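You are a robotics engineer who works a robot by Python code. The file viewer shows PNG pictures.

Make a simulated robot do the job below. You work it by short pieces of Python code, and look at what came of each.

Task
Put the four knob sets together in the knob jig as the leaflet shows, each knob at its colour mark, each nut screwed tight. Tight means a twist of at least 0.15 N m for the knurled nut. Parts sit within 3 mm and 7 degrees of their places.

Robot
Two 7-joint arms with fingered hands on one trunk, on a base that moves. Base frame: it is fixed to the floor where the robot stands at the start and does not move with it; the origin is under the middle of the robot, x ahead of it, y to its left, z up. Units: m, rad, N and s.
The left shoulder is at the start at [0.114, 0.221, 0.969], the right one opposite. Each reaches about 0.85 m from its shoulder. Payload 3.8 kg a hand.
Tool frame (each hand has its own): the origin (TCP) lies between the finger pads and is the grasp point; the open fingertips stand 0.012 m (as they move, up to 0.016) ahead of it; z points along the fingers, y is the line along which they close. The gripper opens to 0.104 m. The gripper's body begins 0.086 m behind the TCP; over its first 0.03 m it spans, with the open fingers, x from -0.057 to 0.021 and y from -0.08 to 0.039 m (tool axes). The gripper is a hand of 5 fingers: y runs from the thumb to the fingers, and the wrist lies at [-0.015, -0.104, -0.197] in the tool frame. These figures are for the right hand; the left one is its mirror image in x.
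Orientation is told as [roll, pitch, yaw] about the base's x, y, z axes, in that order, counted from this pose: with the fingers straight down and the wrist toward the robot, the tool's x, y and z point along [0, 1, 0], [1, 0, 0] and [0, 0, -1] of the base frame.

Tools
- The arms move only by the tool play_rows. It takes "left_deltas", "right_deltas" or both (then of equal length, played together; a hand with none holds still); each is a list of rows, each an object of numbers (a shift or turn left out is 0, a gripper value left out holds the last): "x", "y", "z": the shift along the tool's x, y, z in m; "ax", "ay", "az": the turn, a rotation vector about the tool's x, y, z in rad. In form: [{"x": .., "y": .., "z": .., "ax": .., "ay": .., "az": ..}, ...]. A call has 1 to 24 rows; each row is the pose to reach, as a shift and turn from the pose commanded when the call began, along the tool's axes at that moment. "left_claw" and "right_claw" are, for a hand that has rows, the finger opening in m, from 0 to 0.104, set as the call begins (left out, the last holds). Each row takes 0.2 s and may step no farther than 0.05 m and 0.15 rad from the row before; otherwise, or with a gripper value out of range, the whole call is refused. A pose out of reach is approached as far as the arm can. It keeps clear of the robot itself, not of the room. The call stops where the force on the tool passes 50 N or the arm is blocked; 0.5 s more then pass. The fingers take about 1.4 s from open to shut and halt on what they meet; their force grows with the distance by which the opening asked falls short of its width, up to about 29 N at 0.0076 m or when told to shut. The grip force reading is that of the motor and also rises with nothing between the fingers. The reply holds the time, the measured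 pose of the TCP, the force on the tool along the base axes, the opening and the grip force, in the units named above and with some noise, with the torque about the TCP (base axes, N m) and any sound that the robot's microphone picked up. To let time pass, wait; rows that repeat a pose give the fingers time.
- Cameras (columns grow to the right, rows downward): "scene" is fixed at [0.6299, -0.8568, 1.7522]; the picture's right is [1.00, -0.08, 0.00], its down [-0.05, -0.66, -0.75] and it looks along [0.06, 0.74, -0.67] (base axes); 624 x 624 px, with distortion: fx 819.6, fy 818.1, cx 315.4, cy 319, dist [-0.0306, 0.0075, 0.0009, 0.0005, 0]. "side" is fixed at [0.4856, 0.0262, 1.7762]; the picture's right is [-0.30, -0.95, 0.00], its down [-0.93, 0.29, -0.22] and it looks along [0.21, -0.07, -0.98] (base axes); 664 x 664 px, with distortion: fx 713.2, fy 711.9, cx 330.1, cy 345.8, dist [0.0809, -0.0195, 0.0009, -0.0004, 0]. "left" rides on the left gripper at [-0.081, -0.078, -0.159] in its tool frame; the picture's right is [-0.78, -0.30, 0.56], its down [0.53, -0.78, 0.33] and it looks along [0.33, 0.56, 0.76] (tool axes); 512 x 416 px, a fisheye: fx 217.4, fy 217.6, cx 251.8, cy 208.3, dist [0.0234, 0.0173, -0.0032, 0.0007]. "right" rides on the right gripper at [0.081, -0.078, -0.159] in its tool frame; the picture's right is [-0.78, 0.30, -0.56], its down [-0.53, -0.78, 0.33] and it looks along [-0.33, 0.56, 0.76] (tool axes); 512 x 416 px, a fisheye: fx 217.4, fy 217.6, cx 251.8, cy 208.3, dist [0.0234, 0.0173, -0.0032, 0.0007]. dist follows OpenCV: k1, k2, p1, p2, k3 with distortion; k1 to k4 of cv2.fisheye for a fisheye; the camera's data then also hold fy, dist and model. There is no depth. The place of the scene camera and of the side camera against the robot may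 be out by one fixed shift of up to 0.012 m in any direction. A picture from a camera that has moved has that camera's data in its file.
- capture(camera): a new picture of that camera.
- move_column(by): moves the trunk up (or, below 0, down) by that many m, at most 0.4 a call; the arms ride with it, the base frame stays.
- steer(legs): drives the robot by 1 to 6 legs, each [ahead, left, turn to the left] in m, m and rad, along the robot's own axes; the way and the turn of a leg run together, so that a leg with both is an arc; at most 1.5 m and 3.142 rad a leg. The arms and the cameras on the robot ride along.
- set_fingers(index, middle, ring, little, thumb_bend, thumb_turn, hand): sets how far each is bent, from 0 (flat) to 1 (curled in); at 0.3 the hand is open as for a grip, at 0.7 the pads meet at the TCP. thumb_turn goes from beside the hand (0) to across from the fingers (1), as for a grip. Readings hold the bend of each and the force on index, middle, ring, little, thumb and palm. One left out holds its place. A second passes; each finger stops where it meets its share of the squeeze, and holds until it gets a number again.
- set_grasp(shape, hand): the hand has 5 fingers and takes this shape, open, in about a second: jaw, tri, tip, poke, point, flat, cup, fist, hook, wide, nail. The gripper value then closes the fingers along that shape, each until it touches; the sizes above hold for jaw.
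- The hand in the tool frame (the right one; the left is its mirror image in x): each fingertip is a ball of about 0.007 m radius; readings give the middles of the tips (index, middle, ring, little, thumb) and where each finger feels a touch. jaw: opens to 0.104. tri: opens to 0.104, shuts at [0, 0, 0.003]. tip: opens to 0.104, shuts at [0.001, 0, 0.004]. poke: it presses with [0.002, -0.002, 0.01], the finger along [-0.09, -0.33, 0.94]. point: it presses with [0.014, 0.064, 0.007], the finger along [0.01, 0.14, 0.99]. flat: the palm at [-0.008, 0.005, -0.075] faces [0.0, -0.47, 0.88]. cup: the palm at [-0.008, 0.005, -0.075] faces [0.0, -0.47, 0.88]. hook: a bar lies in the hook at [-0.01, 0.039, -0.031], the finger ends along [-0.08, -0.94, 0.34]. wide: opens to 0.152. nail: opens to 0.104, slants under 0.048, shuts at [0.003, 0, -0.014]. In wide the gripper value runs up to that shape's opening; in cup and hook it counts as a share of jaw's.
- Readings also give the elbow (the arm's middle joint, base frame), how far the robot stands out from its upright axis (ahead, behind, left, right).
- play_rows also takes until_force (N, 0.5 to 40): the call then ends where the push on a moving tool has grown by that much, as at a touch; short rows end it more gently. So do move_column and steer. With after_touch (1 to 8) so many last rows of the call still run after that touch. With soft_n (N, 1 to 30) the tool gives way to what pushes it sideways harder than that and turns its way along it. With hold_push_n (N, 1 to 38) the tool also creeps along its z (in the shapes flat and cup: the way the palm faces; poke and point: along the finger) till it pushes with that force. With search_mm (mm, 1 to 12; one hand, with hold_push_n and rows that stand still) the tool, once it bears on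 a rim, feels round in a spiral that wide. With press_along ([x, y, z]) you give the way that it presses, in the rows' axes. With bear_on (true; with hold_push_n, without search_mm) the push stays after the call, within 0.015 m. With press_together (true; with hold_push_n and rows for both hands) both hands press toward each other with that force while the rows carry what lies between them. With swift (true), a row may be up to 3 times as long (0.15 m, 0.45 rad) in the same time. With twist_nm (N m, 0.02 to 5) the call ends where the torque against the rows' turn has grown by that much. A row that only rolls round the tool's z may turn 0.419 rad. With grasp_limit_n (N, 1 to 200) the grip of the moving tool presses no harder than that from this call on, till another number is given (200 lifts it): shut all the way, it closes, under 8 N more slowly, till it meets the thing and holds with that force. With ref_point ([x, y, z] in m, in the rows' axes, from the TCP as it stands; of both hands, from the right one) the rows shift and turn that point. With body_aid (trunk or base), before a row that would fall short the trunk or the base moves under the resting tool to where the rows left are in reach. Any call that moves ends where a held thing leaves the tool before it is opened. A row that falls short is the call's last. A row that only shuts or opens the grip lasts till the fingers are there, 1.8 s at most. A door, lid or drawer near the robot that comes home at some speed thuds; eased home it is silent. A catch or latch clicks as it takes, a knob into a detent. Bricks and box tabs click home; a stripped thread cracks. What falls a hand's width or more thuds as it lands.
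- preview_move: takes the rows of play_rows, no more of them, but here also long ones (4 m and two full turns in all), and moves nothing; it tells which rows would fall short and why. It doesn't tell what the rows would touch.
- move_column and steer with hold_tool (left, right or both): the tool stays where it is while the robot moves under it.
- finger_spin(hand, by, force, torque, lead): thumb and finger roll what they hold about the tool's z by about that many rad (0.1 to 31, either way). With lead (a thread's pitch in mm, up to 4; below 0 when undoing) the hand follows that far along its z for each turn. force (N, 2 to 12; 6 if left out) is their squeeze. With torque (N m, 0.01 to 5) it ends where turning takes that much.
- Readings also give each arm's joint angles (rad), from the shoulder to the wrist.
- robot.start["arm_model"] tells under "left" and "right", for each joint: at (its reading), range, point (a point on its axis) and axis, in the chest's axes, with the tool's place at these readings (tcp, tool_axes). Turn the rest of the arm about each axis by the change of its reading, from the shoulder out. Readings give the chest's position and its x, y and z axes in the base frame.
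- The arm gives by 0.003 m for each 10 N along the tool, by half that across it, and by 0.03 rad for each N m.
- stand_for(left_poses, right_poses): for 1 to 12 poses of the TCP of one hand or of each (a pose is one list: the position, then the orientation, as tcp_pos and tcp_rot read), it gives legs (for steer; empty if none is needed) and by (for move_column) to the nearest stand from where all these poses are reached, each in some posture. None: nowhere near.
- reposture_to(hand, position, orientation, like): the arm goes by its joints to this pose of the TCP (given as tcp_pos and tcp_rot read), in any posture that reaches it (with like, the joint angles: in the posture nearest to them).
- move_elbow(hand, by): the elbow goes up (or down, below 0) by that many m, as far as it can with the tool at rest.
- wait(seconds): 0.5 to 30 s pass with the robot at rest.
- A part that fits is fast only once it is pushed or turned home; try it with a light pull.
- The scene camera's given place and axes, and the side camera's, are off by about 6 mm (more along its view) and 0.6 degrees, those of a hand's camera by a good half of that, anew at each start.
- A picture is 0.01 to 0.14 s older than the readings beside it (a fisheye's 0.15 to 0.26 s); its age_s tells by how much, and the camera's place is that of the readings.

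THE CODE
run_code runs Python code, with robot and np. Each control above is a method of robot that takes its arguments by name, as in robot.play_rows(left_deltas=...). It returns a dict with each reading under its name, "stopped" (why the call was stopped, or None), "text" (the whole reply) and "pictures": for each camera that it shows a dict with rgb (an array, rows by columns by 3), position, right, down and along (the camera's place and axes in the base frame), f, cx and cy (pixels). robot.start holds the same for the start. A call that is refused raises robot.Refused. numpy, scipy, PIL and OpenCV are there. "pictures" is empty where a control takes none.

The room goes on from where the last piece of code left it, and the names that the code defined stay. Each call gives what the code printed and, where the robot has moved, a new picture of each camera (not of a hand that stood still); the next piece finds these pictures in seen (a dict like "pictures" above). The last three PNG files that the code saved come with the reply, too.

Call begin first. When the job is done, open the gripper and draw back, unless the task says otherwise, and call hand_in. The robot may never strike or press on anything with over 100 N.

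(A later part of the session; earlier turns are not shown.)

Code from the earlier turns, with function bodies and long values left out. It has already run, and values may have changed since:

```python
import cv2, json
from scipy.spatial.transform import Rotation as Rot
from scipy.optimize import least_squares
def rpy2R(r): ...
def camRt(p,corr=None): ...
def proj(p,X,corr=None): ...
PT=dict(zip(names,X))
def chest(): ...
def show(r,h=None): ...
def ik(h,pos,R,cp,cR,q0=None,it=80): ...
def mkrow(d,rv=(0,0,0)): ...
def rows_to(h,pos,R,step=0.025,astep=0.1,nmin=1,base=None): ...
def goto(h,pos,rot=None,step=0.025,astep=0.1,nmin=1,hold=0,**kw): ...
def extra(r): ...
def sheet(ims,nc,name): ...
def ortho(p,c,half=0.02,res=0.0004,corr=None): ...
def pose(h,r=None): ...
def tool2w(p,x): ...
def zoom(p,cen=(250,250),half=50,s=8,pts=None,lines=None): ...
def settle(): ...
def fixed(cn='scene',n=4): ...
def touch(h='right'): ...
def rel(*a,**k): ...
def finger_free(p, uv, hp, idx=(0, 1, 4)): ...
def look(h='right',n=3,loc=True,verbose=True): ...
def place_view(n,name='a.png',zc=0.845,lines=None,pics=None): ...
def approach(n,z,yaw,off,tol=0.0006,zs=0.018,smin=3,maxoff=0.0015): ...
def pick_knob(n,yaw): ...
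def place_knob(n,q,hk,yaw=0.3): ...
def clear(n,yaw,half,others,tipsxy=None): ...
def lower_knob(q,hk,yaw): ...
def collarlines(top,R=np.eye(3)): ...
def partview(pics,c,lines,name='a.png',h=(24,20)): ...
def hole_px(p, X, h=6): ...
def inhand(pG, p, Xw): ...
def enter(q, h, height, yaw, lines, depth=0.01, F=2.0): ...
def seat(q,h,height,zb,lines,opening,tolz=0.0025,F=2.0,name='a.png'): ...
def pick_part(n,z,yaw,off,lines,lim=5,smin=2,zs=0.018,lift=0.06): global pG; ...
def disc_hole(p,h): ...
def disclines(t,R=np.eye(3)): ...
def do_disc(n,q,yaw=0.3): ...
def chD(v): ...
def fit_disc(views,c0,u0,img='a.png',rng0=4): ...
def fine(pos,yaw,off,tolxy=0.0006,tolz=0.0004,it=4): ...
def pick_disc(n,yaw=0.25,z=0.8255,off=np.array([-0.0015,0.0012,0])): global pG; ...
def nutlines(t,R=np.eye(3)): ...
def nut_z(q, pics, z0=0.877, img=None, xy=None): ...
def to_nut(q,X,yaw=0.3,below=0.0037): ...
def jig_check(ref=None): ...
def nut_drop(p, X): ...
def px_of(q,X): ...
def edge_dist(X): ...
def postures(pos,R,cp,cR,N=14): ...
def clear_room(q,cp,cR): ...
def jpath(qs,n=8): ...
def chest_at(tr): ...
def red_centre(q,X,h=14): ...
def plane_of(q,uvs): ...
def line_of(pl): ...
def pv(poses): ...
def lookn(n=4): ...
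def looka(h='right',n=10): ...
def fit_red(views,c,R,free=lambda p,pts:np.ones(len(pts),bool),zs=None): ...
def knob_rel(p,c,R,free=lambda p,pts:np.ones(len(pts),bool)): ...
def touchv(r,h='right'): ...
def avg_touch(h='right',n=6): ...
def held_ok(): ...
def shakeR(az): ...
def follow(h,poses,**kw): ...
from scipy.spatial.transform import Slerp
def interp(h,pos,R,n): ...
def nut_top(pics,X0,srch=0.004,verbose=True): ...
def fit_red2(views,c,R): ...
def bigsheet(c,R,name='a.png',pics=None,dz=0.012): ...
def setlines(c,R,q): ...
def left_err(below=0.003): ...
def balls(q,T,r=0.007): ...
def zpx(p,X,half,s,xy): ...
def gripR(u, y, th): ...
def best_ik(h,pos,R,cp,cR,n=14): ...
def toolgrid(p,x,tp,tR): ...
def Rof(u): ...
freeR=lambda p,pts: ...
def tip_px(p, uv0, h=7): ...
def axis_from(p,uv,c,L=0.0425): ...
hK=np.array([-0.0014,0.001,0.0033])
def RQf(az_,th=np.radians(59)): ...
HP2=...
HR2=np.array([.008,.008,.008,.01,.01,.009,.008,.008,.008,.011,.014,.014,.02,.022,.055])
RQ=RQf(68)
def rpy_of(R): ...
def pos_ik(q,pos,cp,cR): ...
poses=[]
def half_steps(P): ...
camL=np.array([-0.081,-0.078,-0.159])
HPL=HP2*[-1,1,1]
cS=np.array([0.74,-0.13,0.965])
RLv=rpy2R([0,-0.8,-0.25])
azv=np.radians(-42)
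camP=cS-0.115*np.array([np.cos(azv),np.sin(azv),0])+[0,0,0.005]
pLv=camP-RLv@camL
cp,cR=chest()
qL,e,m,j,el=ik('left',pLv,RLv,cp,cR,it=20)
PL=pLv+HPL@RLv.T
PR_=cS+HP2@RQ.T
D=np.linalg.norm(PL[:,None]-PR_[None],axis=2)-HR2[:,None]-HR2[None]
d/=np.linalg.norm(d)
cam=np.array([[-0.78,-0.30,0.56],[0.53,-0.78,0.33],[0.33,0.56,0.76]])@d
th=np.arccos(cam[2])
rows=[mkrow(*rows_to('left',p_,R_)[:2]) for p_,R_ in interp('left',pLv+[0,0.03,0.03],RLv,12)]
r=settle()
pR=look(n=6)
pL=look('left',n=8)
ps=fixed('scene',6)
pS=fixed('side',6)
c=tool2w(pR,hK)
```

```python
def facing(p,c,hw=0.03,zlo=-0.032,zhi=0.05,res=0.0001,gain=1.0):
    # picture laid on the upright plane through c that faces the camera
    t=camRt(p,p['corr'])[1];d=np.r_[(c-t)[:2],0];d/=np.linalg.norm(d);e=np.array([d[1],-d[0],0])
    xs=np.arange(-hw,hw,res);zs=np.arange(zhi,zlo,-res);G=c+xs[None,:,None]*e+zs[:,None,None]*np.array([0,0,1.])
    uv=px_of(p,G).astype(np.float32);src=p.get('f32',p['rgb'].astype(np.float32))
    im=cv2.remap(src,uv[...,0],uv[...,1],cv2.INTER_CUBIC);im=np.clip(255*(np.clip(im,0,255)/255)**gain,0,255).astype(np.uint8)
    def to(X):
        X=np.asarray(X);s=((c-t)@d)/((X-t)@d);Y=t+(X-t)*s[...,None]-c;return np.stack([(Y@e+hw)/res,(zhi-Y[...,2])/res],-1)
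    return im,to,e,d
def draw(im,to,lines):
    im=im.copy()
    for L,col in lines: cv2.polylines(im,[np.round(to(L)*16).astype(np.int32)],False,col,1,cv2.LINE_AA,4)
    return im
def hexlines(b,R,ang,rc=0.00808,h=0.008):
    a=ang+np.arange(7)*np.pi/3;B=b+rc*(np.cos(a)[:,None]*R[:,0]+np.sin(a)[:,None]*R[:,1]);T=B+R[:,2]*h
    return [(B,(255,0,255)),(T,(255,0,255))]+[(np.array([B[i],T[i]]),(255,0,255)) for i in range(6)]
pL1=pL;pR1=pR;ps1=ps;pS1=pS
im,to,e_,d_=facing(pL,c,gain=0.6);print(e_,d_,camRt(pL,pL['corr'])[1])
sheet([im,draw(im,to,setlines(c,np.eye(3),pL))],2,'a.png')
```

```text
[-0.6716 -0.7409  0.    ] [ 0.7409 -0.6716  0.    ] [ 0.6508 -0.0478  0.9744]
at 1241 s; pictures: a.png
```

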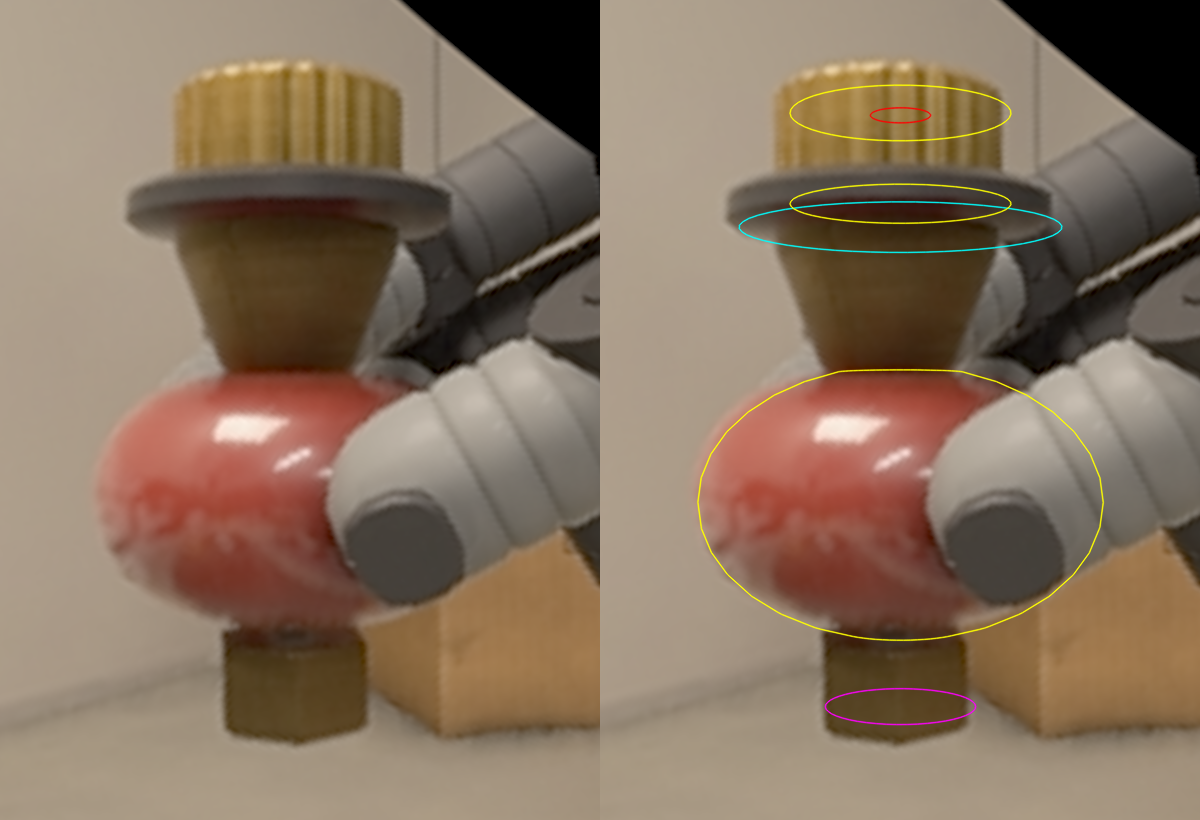

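```python
H4=np.r_[PT['Q4'][:2],0.820];print(PT['Q4'],PT.get('H4'))
ims=[]
for q in (pR1,pS1):
    o=ortho(q,H4,half=0.016,res=0.0001,corr=q['corr']);o=np.clip(o,0,255).astype(np.uint8);ims.append(o)
sheet([zoom(q,px_of(q,H4),16,20,lines=hexlines(H4,np.eye(3),np.radians(7.9),rc=0.00924,h=0)[:1]) for q in (pR1,pS1,ps1)],3,'b.png')
RL2=rpy2R([0,-0.8,-1.15]);azv=np.radians(-95)
camP=c-0.125*np.array([np.cos(azv),np.sin(azv),0])+[0,0,0.012]
pL2v=camP-RL2@camL;print('left tcp',np.round(pL2v,3),'cam',np.round(camP,3))
qL,e,m,j,el=ik('left',pL2v,RL2,cp,cR,it=20);print(np.round(qL,2),e,m,el)
PL=pL2v+HPL@RL2.T;PR_=c+HP2@RQ.T
D=np.linalg.norm(PL[:,None]-PR_[None],axis=2)-HR2[:,None]-HR2[None];print('min gap',D.min(),np.unravel_index(D.argmin(),D.shape),'zmin',(PL[:,2]-HR2).min(),'xmax',PL[:,0].max())
```

```text
[ 0.6365 -0.1396  0.822 ] [ 0.6365 -0.1397  0.8204]
left tcp [ 0.894 -0.125  0.923] cam [ 0.751 -0.004  0.978]
[ 1.34 -0.31 -0.63  0.03 -0.95  0.79  1.28] 0.03896328596371583 0.0 [0.4894 0.1608 1.1024]
min gap 0.0899192139697666 (np.int64(12), np.int64(2)) zmin 0.8949978445111143 xmax 0.9249699998565271
at 1241 s; pictures: b.png
```

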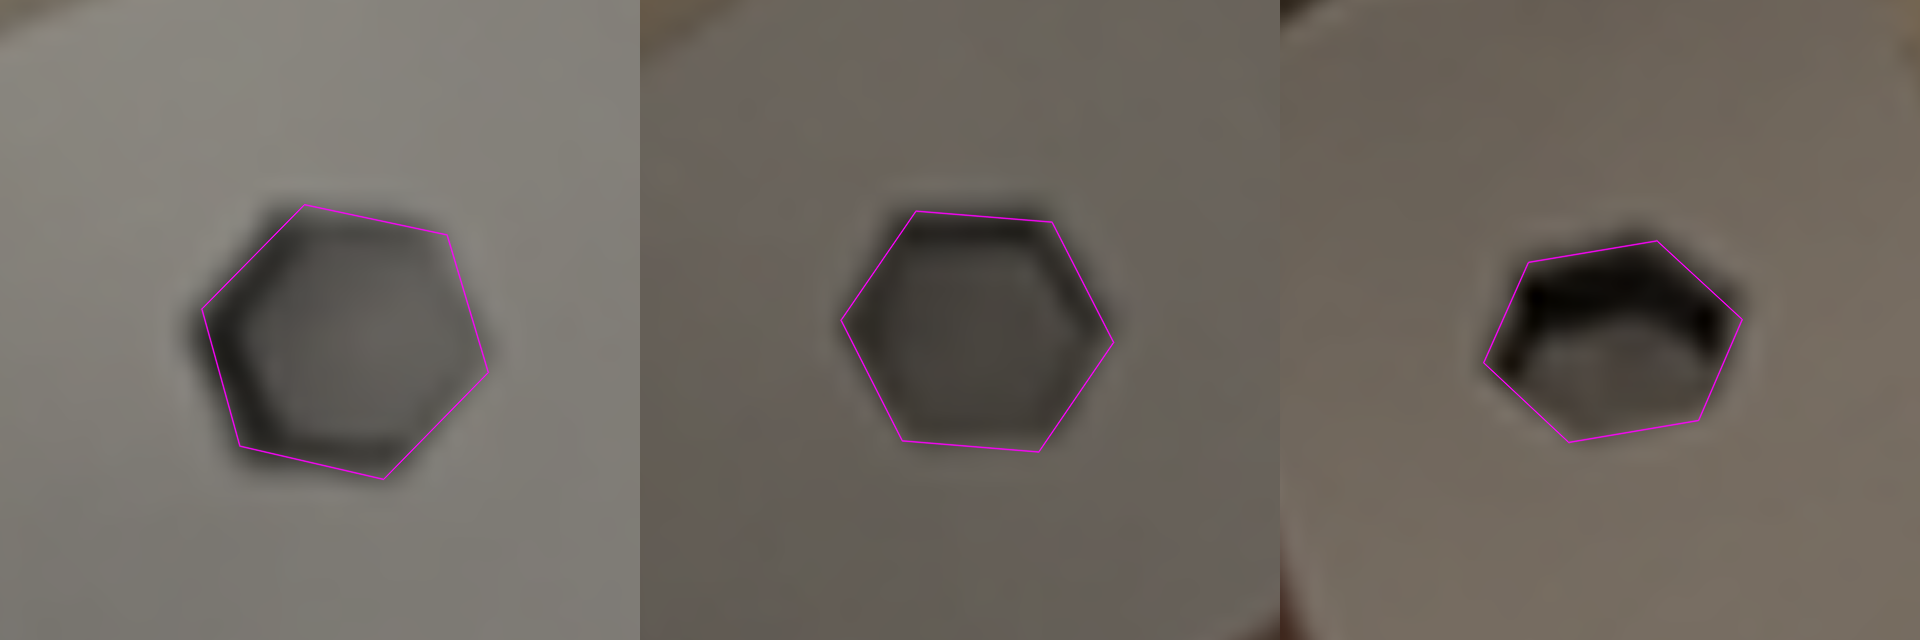

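```python
sheet([zoom(q,px_of(q,H4),16,20,lines=hexlines(H4,np.eye(3),np.radians(15.3),rc=0.0096,h=0)[:1]) for q in (pR1,pS1,ps1)],3,'b.png')
RL2=rpy2R([0,-1.0,-1.2]);camP=np.array([0.668,-0.018,0.945]);pL2v=camP-RL2@camL;print('left tcp',np.round(pL2v,3))
qL,e,m,j,el=ik('left',pL2v,RL2,cp,cR,it=30);print(np.round(qL,2),e,m,el)
c4=np.r_[H4[:2],0.935]
PL=pL2v+HPL@RL2.T;PR_=c4+HP2@RQ.T
D=np.linalg.norm(PL[:,None]-PR_[None],axis=2)-HR2[:,None]-HR2[None];print('min gap',D.min(),np.unravel_index(D.argmin(),D.shape),'zmin',(PL[:,2]-HR2).min(),'xmax',PL[:,0].max())
for z in (0.935+0.04,0.915,0.82):
    d=(np.r_[H4[:2],z]-camP)@RL2;d/=np.linalg.norm(d);cam=np.array([[-0.78,-0.30,0.56],[0.53,-0.78,0.33],[0.33,0.56,0.76]])@d;th=np.arccos(cam[2]);print('px',252+217*th*cam[0]/np.hypot(*cam[:2]),208+217*th*cam[1]/np.hypot(*cam[:2]))
rows=[mkrow(*rows_to('left',p_,R_)[:2]) for p_,R_ in interp('left',pL2v,RL2,12)]
print([l for l in robot.preview_move(left_deltas=rows)['text'].split('\n') if 'fingertips' not in l])
print(pv(interp('right',c4,RQf(66),8)+[(np.r_[H4[:2],z],RQf(66)) for z in (0.9,0.87,0.84)]))
```

```text
left tcp [ 0.807 -0.153  0.925]
[ 1.61 -0.08 -2.4   0.79 -1.66 -0.82  3.  ] 0.1401550829267825 0.0 [0.5118 0.2238 1.1267]
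min gap 0.09445514780483222 (np.int64(12), np.int64(2)) zmin 0.8886532420179839 xmax 0.8371454304068877
px 393.4850056478643 53.828304415598694
px 461.07972705463624 151.4156160709559
px 499.927935448256 287.5528511724951
['every row is in reach']
every row is in reach
at 1241 s; pictures: scene, side, b.png
```

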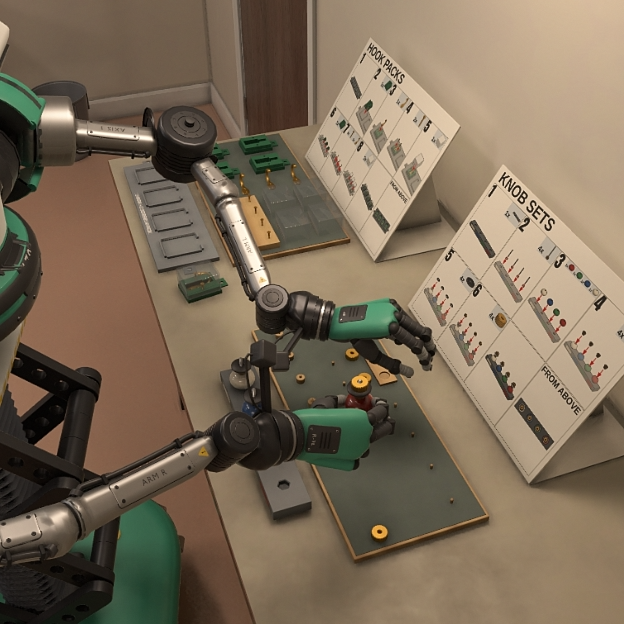

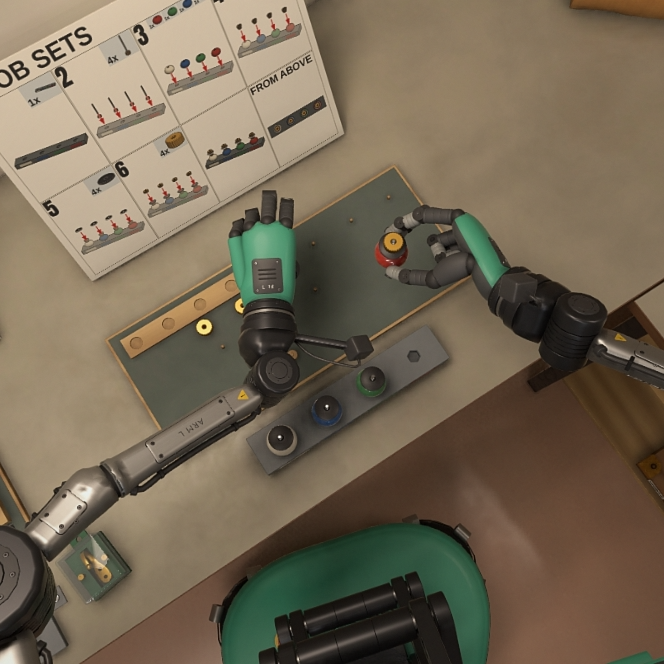

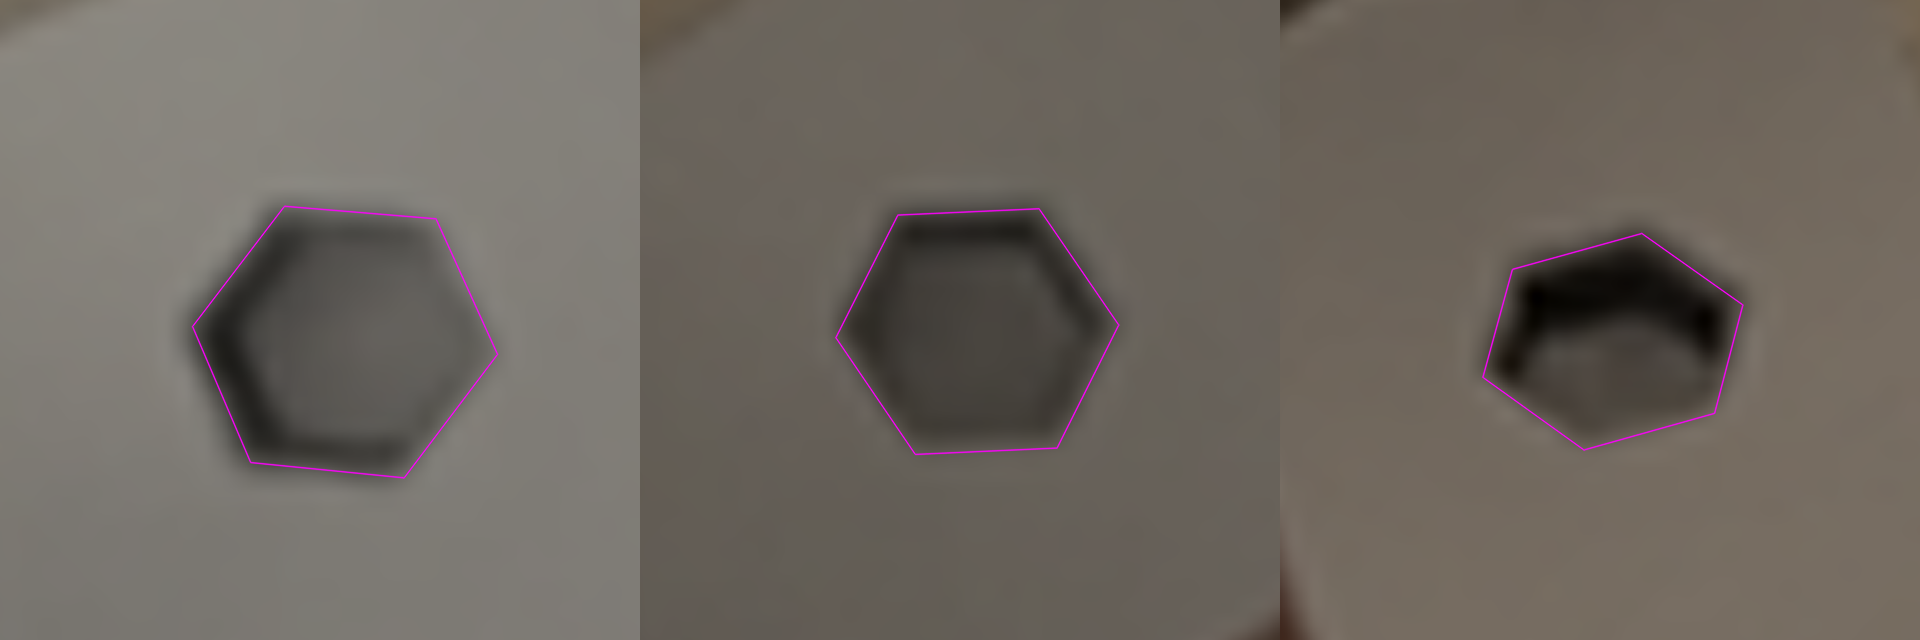

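```python
def pxL(X,camP,R):
    d=(X-camP)@R;d/=np.linalg.norm(d);cam=np.array([[-0.78,-0.30,0.56],[0.53,-0.78,0.33],[0.33,0.56,0.76]])@d;th=np.arccos(cam[2]);return np.round([252+217*th*cam[0]/np.hypot(*cam[:2]),208+217*th*cam[1]/np.hypot(*cam[:2])])
RL2=rpy2R([0,-0.75,-1.3]);camP=np.array([0.672,-0.015,0.958]);pL2v=camP-RL2@camL;print('left tcp',np.round(pL2v,3),[pxL(np.r_[H4[:2],z],camP,RL2) for z in (0.975,0.915,0.82)])
PL=pL2v+HPL@RL2.T
for z in (0.935,0.84):
    PR_=np.r_[H4[:2],z]+HP2@RQ.T;D=np.linalg.norm(PL[:,None]-PR_[None],axis=2)-HR2[:,None]-HR2[None];print('min gap',D.min(),np.unravel_index(D.argmin(),D.shape),'zmin',(PL[:,2]-HR2).min())
r=rel('left',[0,0.09,0.04],n=5)
RQ2=RQf(66)
r=goto('right',np.r_[H4[:2],0.935]-RQ2@hK,RQ2,step=0.008);assert held_ok();show(r,'right')
r=goto('left',pL2v+[0.01,0.06,0.06],RL2,step=0.02,astep=0.06);show(r,'left')
r=goto('left',pL2v,RL2,step=0.01,until_force=4);r=settle();show(r)
pR=look(n=6);pL=look('left',n=8);ps=fixed('scene',6);pS=fixed('side',6)
c=tool2w(pR,hK);print(c)
im,to,e_,d_=facing(pL,c,gain=0.6);print(e_,d_,camRt(pL,pL['corr'])[1])
sheet([im,draw(im,to,setlines(c,np.eye(3),pL))],2,'a.png')
```

```text
left tcp [ 0.794 -0.153  0.895] [array([368.,  41.]), array([426., 135.]), array([462., 252.])]
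min gap 0.09926321231157426 (np.int64(12), np.int64(0)) zmin 0.8672274130892408
min gap 0.11112753293117987 (np.int64(0), np.int64(3)) zmin 0.8672274130892408
t=1246.1 stopped=None
 right pos [ 0.6348 -0.143   0.94  ] rot [ 1.031  0.002 -0.417] F [0.6, -0.4, -1.4] M [-0.01, -0.01, -0.02] w 0.0293 gf 10.5 ff [5.8, 6.7, 0.0, 0.0, 9.7, 0.0] q [ 1.19  1.58 -1.61  2.35 -0.18 -0.37  2.75]
t=1250.2 stopped=None
 left pos [ 0.8032 -0.0951  0.9545] rot [ 0.003 -0.747 -1.308] F [0.6, 1.1, 1.2] M [0.01, 0.02, 0.0] w 0.0183 gf 0.0 ff [0.1, 0.0, 0.1, 0.1, 0.1, 0.0] q [ 1.24  0.21 -1.2   0.97 -0.76  0.63  1.75]
t=1254.7 stopped=None
 left pos [ 0.7924 -0.154   0.8914] rot [ 0.002 -0.75  -1.299] F [-0.3, 0.2, -0.7] M [0.03, -0.02, -0.02] w 0.0183 gf 0.1 ff [0.0, 0.1, 0.0, 0.0, 0.0, 0.0] q [ 1.16 -0.02 -1.16  0.7  -0.74  0.62  1.55]
 right pos [ 0.635  -0.143   0.9404] rot [ 1.031  0.002 -0.417] F [0.9, 0.3, -2.2] M [-0.04, 0.05, 0.0] w 0.0293 gf 11.3 ff [6.0, 6.3, 0.0, 0.1, 9.7, 0.1] q [ 1.19  1.59 -1.61  2.35 -0.17 -0.37  2.74]
loc (1, 47) e [-1.14 -0.12  0.7   2.15 -1.34  0.06] med px 0.05 bad ['P2']
Traceback (most recent call last):
  File "code18", line 16, in look
    if loc: localize(p,verbose=verbose)
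            ~~~~~~~~^^^^^^^^^^^^^^^^^^^
  File "code32", line 23, in localize
    s=least_squares(res,np.zeros(6),loss='soft_l1',x_scale=.001)
  File "code32", line 22, in res
    def res(e): return np.r_[((proj(p,Xs,base+e)-U)/sg).ravel(),e/([sig[0]]*3+[sig[1]]*3)]
                               ~~~~^^^^^^^^^^^^^
  File "code3", line 16, in proj
    R,t=camRt(p,corr); X=np.asarray(X,float); Y=(X-t)@R
                                                 ~^~
ValueError: operands could not be broadcast together with shapes (0,) (3,)
at 1255 s; pictures: scene, right, left, side
```

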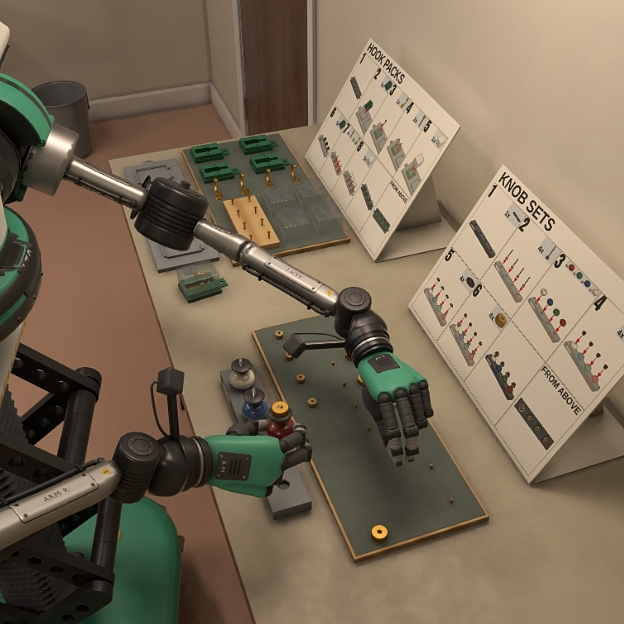

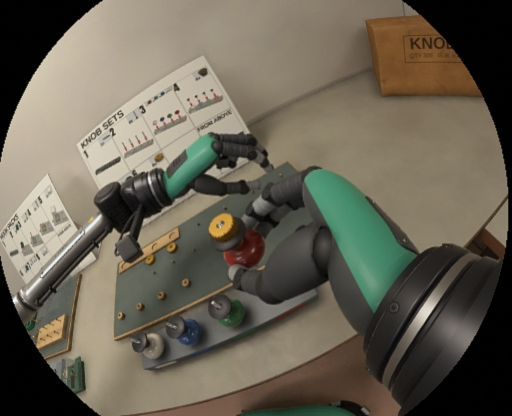

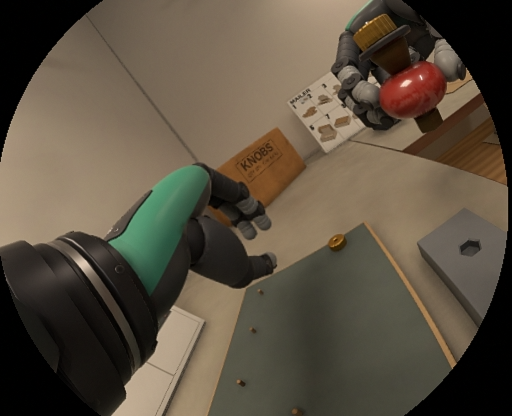

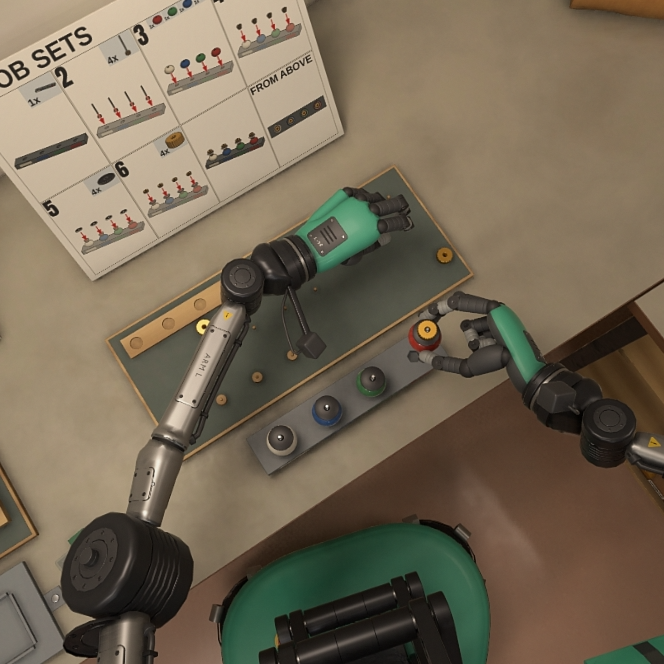

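```python
pL=looka('left',10);ps=fixed('scene',6);pS=fixed('side',6)
c=tool2w(pR,hK);print(c)
im,to,e_,d_=facing(pL,c,gain=0.6);print(e_,d_,camRt(pL,pL['corr'])[1])
z=zoom(pL,px_of(pL,H4),20,15,lines=hexlines(H4,np.eye(3),np.radians(15.3),rc=0.0096,h=0)[:1])
z=np.vstack([z,np.zeros((220,600,3),np.uint8)])
sheet([im,draw(im,to,setlines(c,np.eye(3),pL)),z],3,'a.png')
```

```text
[ 0.6368 -0.1396  0.9366]
[-0.9657  0.2596  0.    ] [-0.2596 -0.9657  0.    ] [ 0.6716 -0.0101  0.9558]
at 1255 s; pictures: a.png
```

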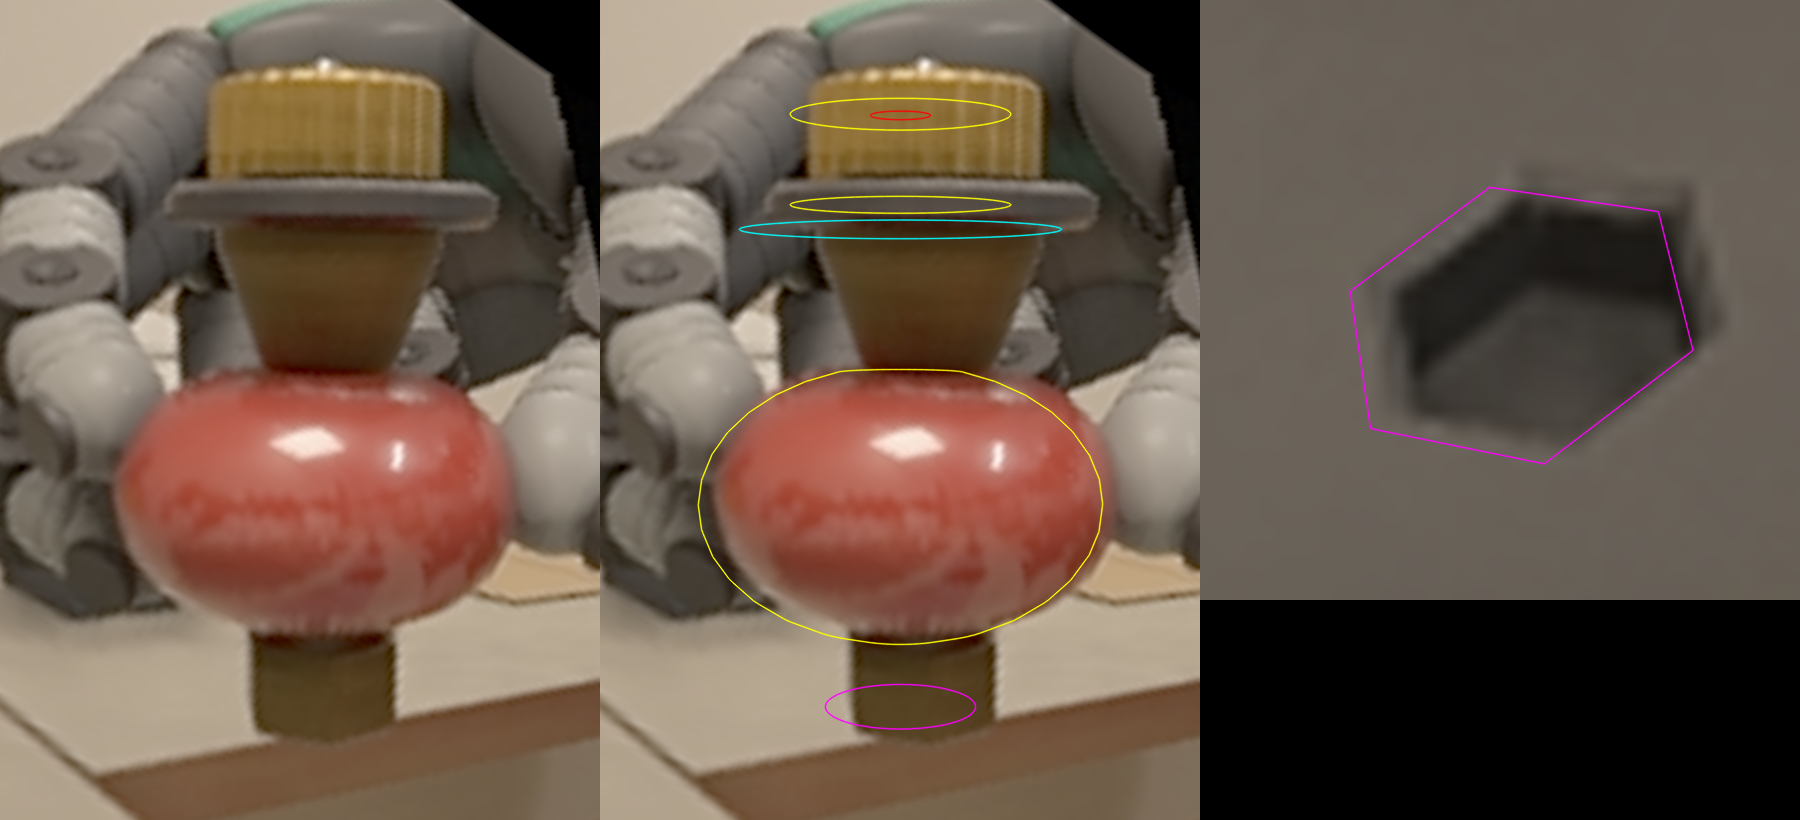

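```python
hH=hK+pR['vt'][1].T@np.array([-0.00044,0.00107,-0.0222]);print(hH)
# align the left camera on the pocket (turn only)
uv4=px_of(pL,H4)+np.array([29,-20])/15.
s_=least_squares(lambda e:np.r_[(proj(pL,H4,pL['corr']+e)-uv4)/0.1,e[:3]/0.001,e[3:]/0.003],np.zeros(6),x_scale=1e-3); print(np.round(s_.x*1e3,2))
dL=s_.x.copy()
def lookL(n=8):
    p=looka('left',n);p['corr']=p['corr']+dL;return p
r=rel('right',np.r_[H4[:2],0.85]-tool2w(pR,hH),n=10,until_force=3);r=settle();show(r,'right')
pR=look();e=np.r_[H4[:2],0.825]-tool2w(pR,hH);print(np.round(e*1e3,2))
r=rel('right',e,n=10,until_force=2.5);r=settle();show(r,'right');assert held_ok()
pR=look();pL=lookL();b=tool2w(pR,hH);print(np.round((b-H4)*1e3,2),np.round(Rot.from_matrix(RQ2@pR['vt'][1].T).as_rotvec()*1e3,1))
def pocketview(pL,b,name='a.png'):
    im,to,e_,d_=facing(pL,np.r_[H4[:2],0.835],hw=0.045,zlo=-0.035,zhi=0.06,res=0.0001,gain=0.6)
    sheet([im,draw(im,to,hexlines(H4,np.eye(3),np.radians(15.3),rc=0.0096,h=0)[:1]+[(l,(255,255,0)) for l,_ in hexlines(b,np.eye(3),np.radians(15.3))[:1]])],2,name)
pocketview(pL,b)
```

```text
[-0.02    0.0002  0.0154]
[-0.69  0.78  0.8  -0.55 -1.79  1.27]
t=1258.5 stopped=None
 right pos [ 0.6353 -0.1445  0.8746] rot [ 1.028  0.002 -0.42 ] F [-0.7, 0.6, -1.5] M [-0.02, 0.02, 0.0] w 0.0281 gf 10.8 ff [5.6, 5.9, 0.0, 0.1, 10.1, 0.0] q [ 0.78  1.47 -1.37  2.22 -0.56 -0.39  3.03]
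loc (0, 38) e [-0.64  0.12  0.48  0.23 -0.98 -1.7 ] med px 0.04 bad []
[  0.48   0.17 -24.74]
t=1261.6 stopped=None
 right pos [ 0.6348 -0.1438  0.8497] rot [ 1.028  0.002 -0.42 ] F [-0.6, -0.1, -1.6] M [-0.01, 0.0, 0.01] w 0.0277 gf 10.9 ff [6.4, 5.8, 0.1, 0.0, 10.0, 0.0] q [ 0.46  1.4  -1.08  2.15 -0.64 -0.38  3.03]
loc (0, 42) e [-1.38  0.04  0.24  0.97 -0.62 -0.88] med px 0.05 bad ['L71']
[ 0.04 -0.1   4.66] [ 0.3 -2.9  1.1]
at 1262 s; pictures: scene, right, side, a.png
```

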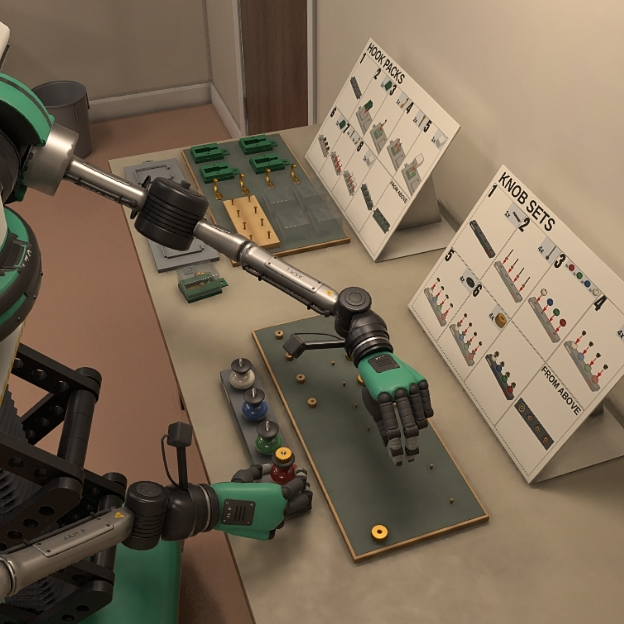

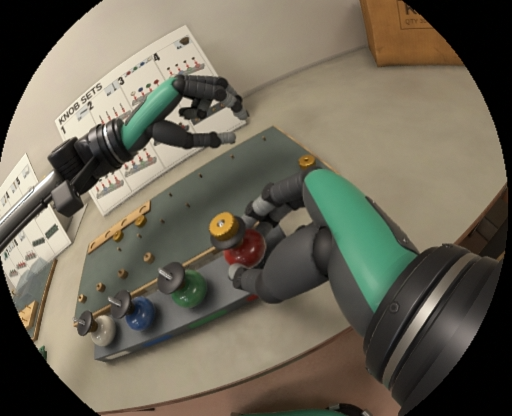

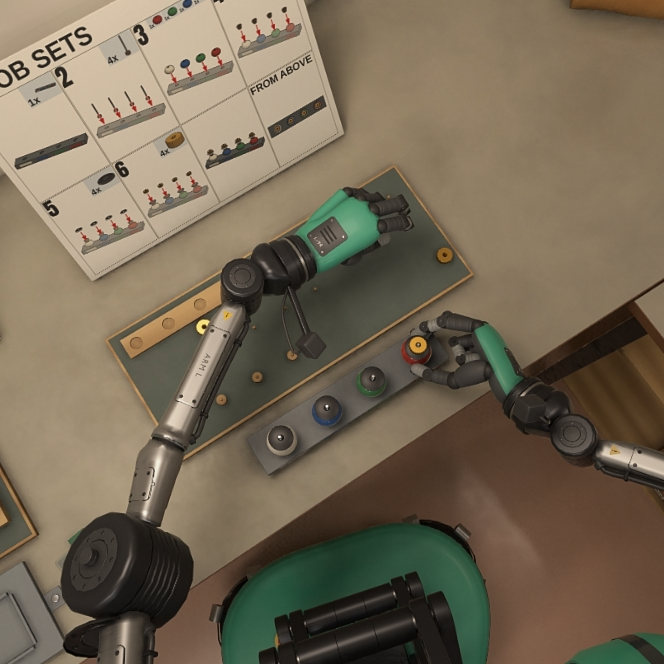

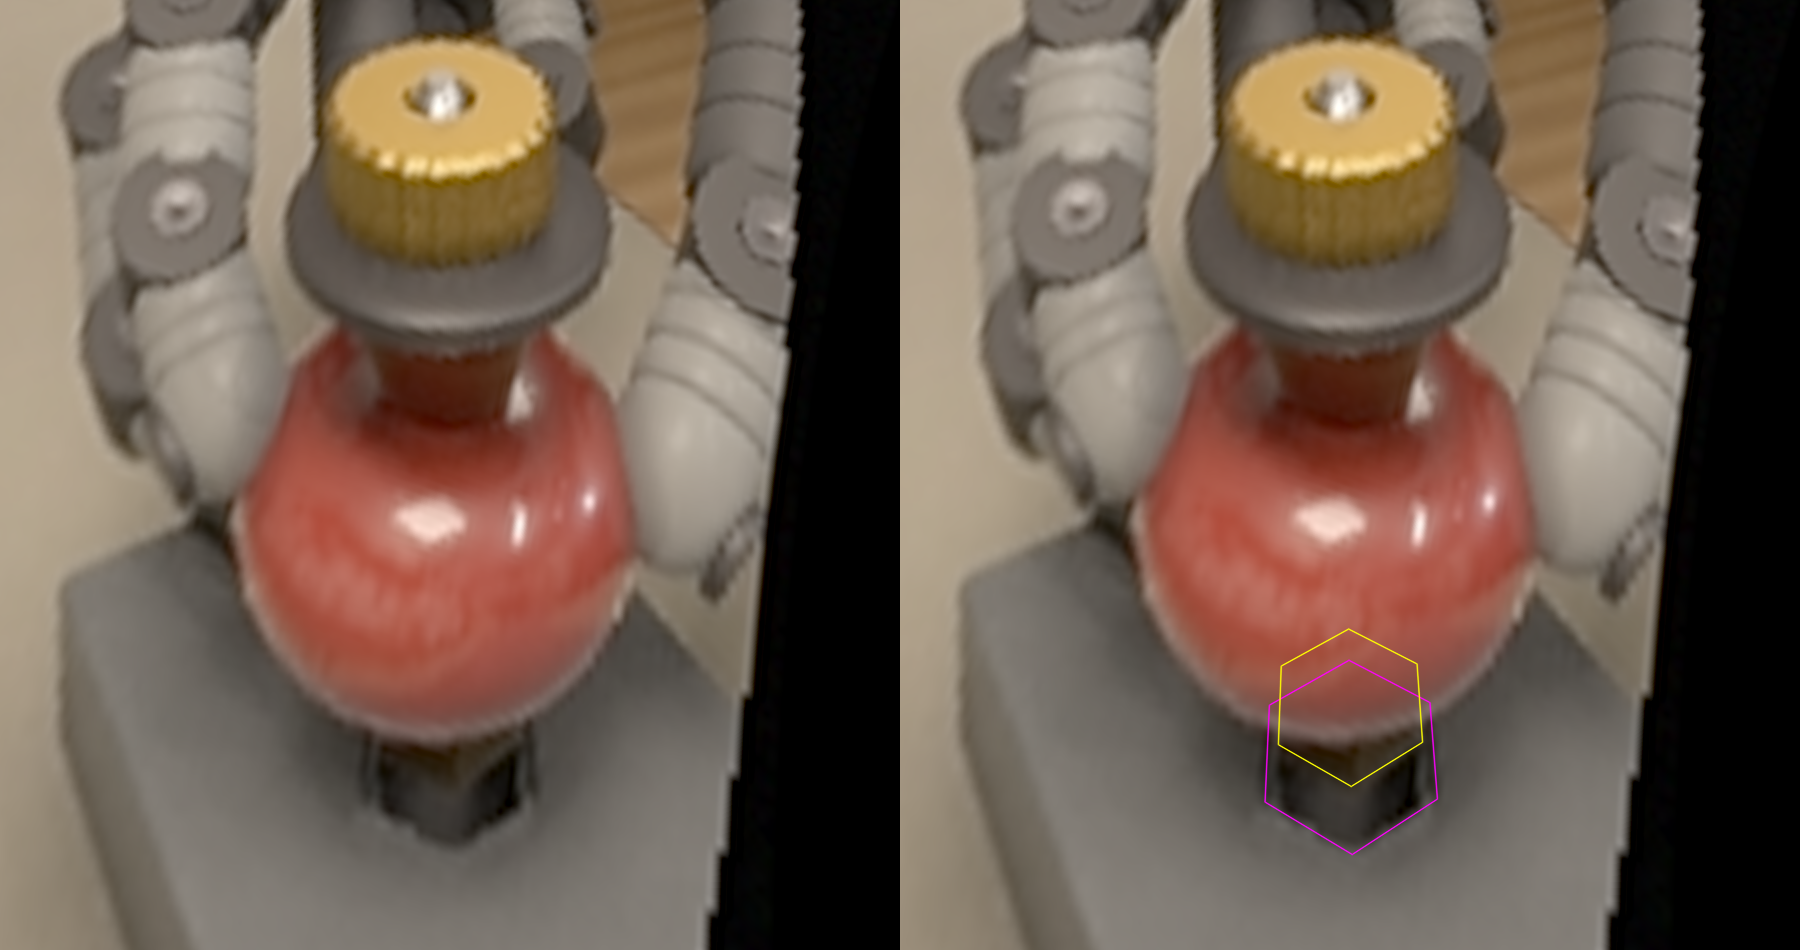

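```python
r=rel('right',[0.0002,0,-0.0100],n=12,until_force=2.0);print(r['stopped']);r=settle();show(r,'right');print(touch())
pR=look();pL=lookL();b=tool2w(pR,hH);print(np.round((b-H4)*1e3,2),np.round(Rot.from_matrix(RQ2@pR['vt'][1].T).as_rotvec()*1e3,1))
pocketview(pL,b)
ps=fixed('scene',6);pS=fixed('side',6)
NT=nut_top([pR,pS,ps],np.r_[H4[:2],0.8775])
```

```text
None
t=1264.8 stopped=None
 right pos [ 0.6354 -0.1442  0.8419] rot [ 1.028  0.004 -0.42 ] F [-1.0, 0.4, -1.3] M [0.04, 0.01, 0.02] w 0.0280 gf 10.7 ff [6.3, 5.9, 0.0, 0.1, 10.8, 0.0] q [ 0.11  1.32 -0.71  2.12 -0.55 -0.32  2.85]
right_touch: [[0.0061, 0.0168, 0.0053], [-0.0049, 0.0176, 0.0036], -, -, [0.0011, -0.0195, 0.0032]]
loc (0, 39) e [-0.68 -0.48  1.11  2.66  0.88  0.55] med px 0.05 bad ['L8', 'L116']
[ 0.48 -0.18 -4.21] [-0.8 -3.   1.6]
  nut top [ 0.6391 -0.1391  0.8779] [('right', [-0.73, -0.1], 10.6, np.float64(6.5)), ('side', [0.54, -0.32], 10.5, np.float64(7.4)), ('scene', [-0.12, 0.3], 10.5, np.float64(7.5))]
at 1265 s; pictures: scene, right, side, a.png
```

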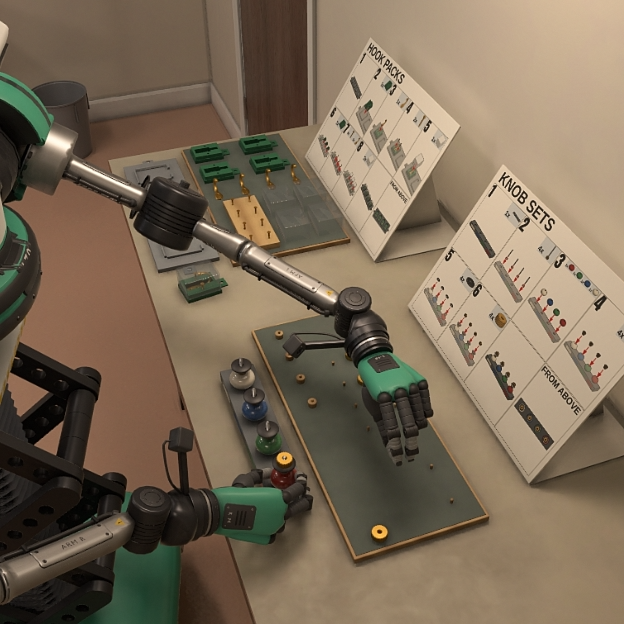

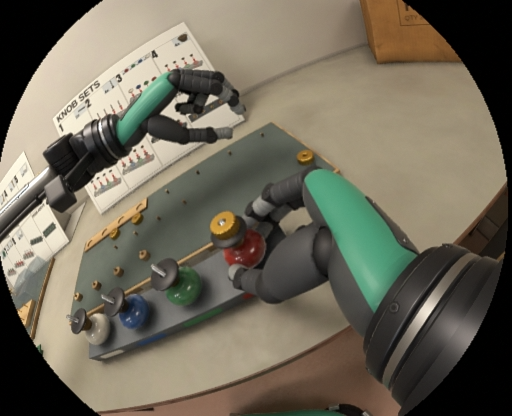

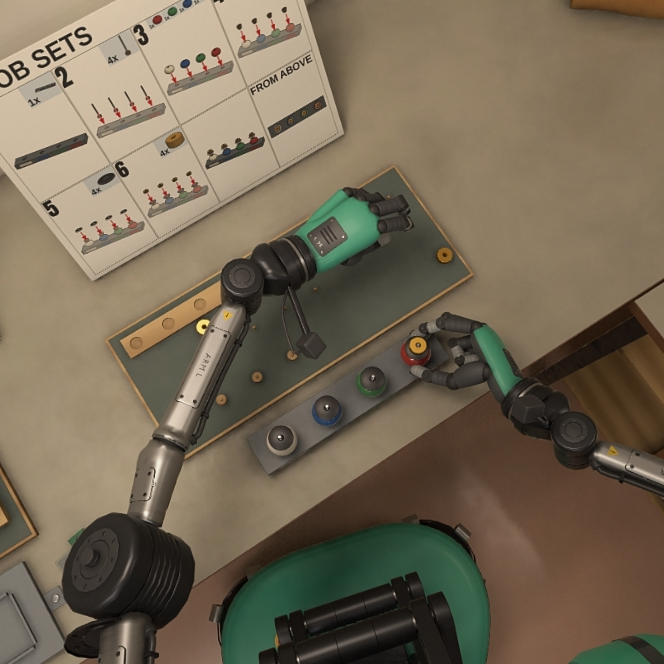

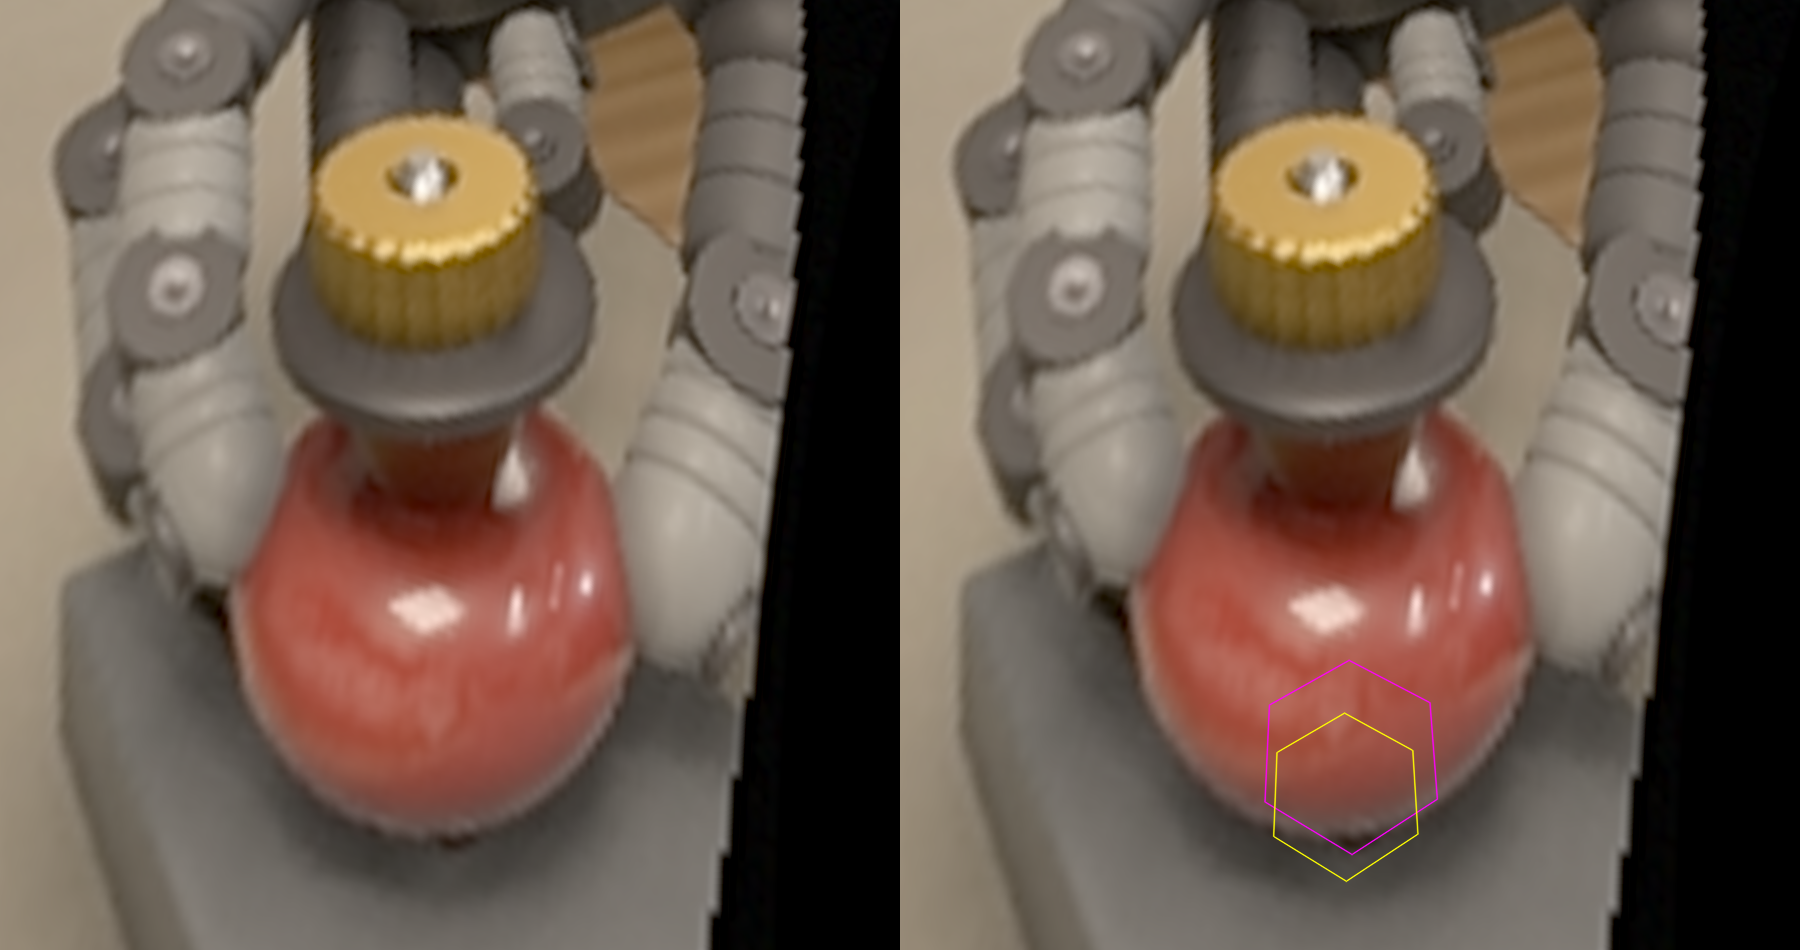

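```python
r=rel('right',[-0.0016,0.0001,-0.0022],n=5,until_force=2.0);print(r['stopped']);r=settle();show(r,'right');print(touch())
pR=look();pL=lookL();b=tool2w(pR,hH);print(np.round((b-H4)*1e3,2),np.round(Rot.from_matrix(RQ2@pR['vt'][1].T).as_rotvec()*1e3,1))
pocketview(pL,b)
ps=fixed('scene',6);pS=fixed('side',6)
NT=nut_top([pR,pS,ps],np.r_[H4[:2],0.8775]);print(np.round((NT-H4)*1e3,2))
```

```text
None
t=1266.8 stopped=None
 right pos [ 0.6349 -0.1443  0.8392] rot [ 1.028  0.002 -0.42 ] F [-0.6, 0.6, -1.2] M [0.01, 0.0, 0.02] w 0.0281 gf 11.3 ff [7.0, 6.2, 0.1, 0.0, 10.2, 0.0] q [-0.05  1.26 -0.53  2.13 -0.44 -0.3   2.68]
right_touch: [[0.0062, 0.0166, 0.005], [-0.0049, 0.0172, 0.0044], -, -, [0.001, -0.019, 0.0041]]
loc (0, 35) e [-0.54  0.21  0.11  1.88 -1.37 -0.31] med px 0.05 bad []
[-1.33  0.22 -6.54] [-0.1 -1.9  2. ]
  nut top [ 0.6357 -0.1383  0.8758] [('right', [-0.68, -0.19], 10.7, np.float64(6.7)), ('side', [0.54, -0.27], 10.5, np.float64(7.9)), ('scene', [-0.15, 0.47], 10.5, np.float64(7.4))]
[-0.82  1.29 55.76]
at 1267 s; pictures: scene, side, a.png
```

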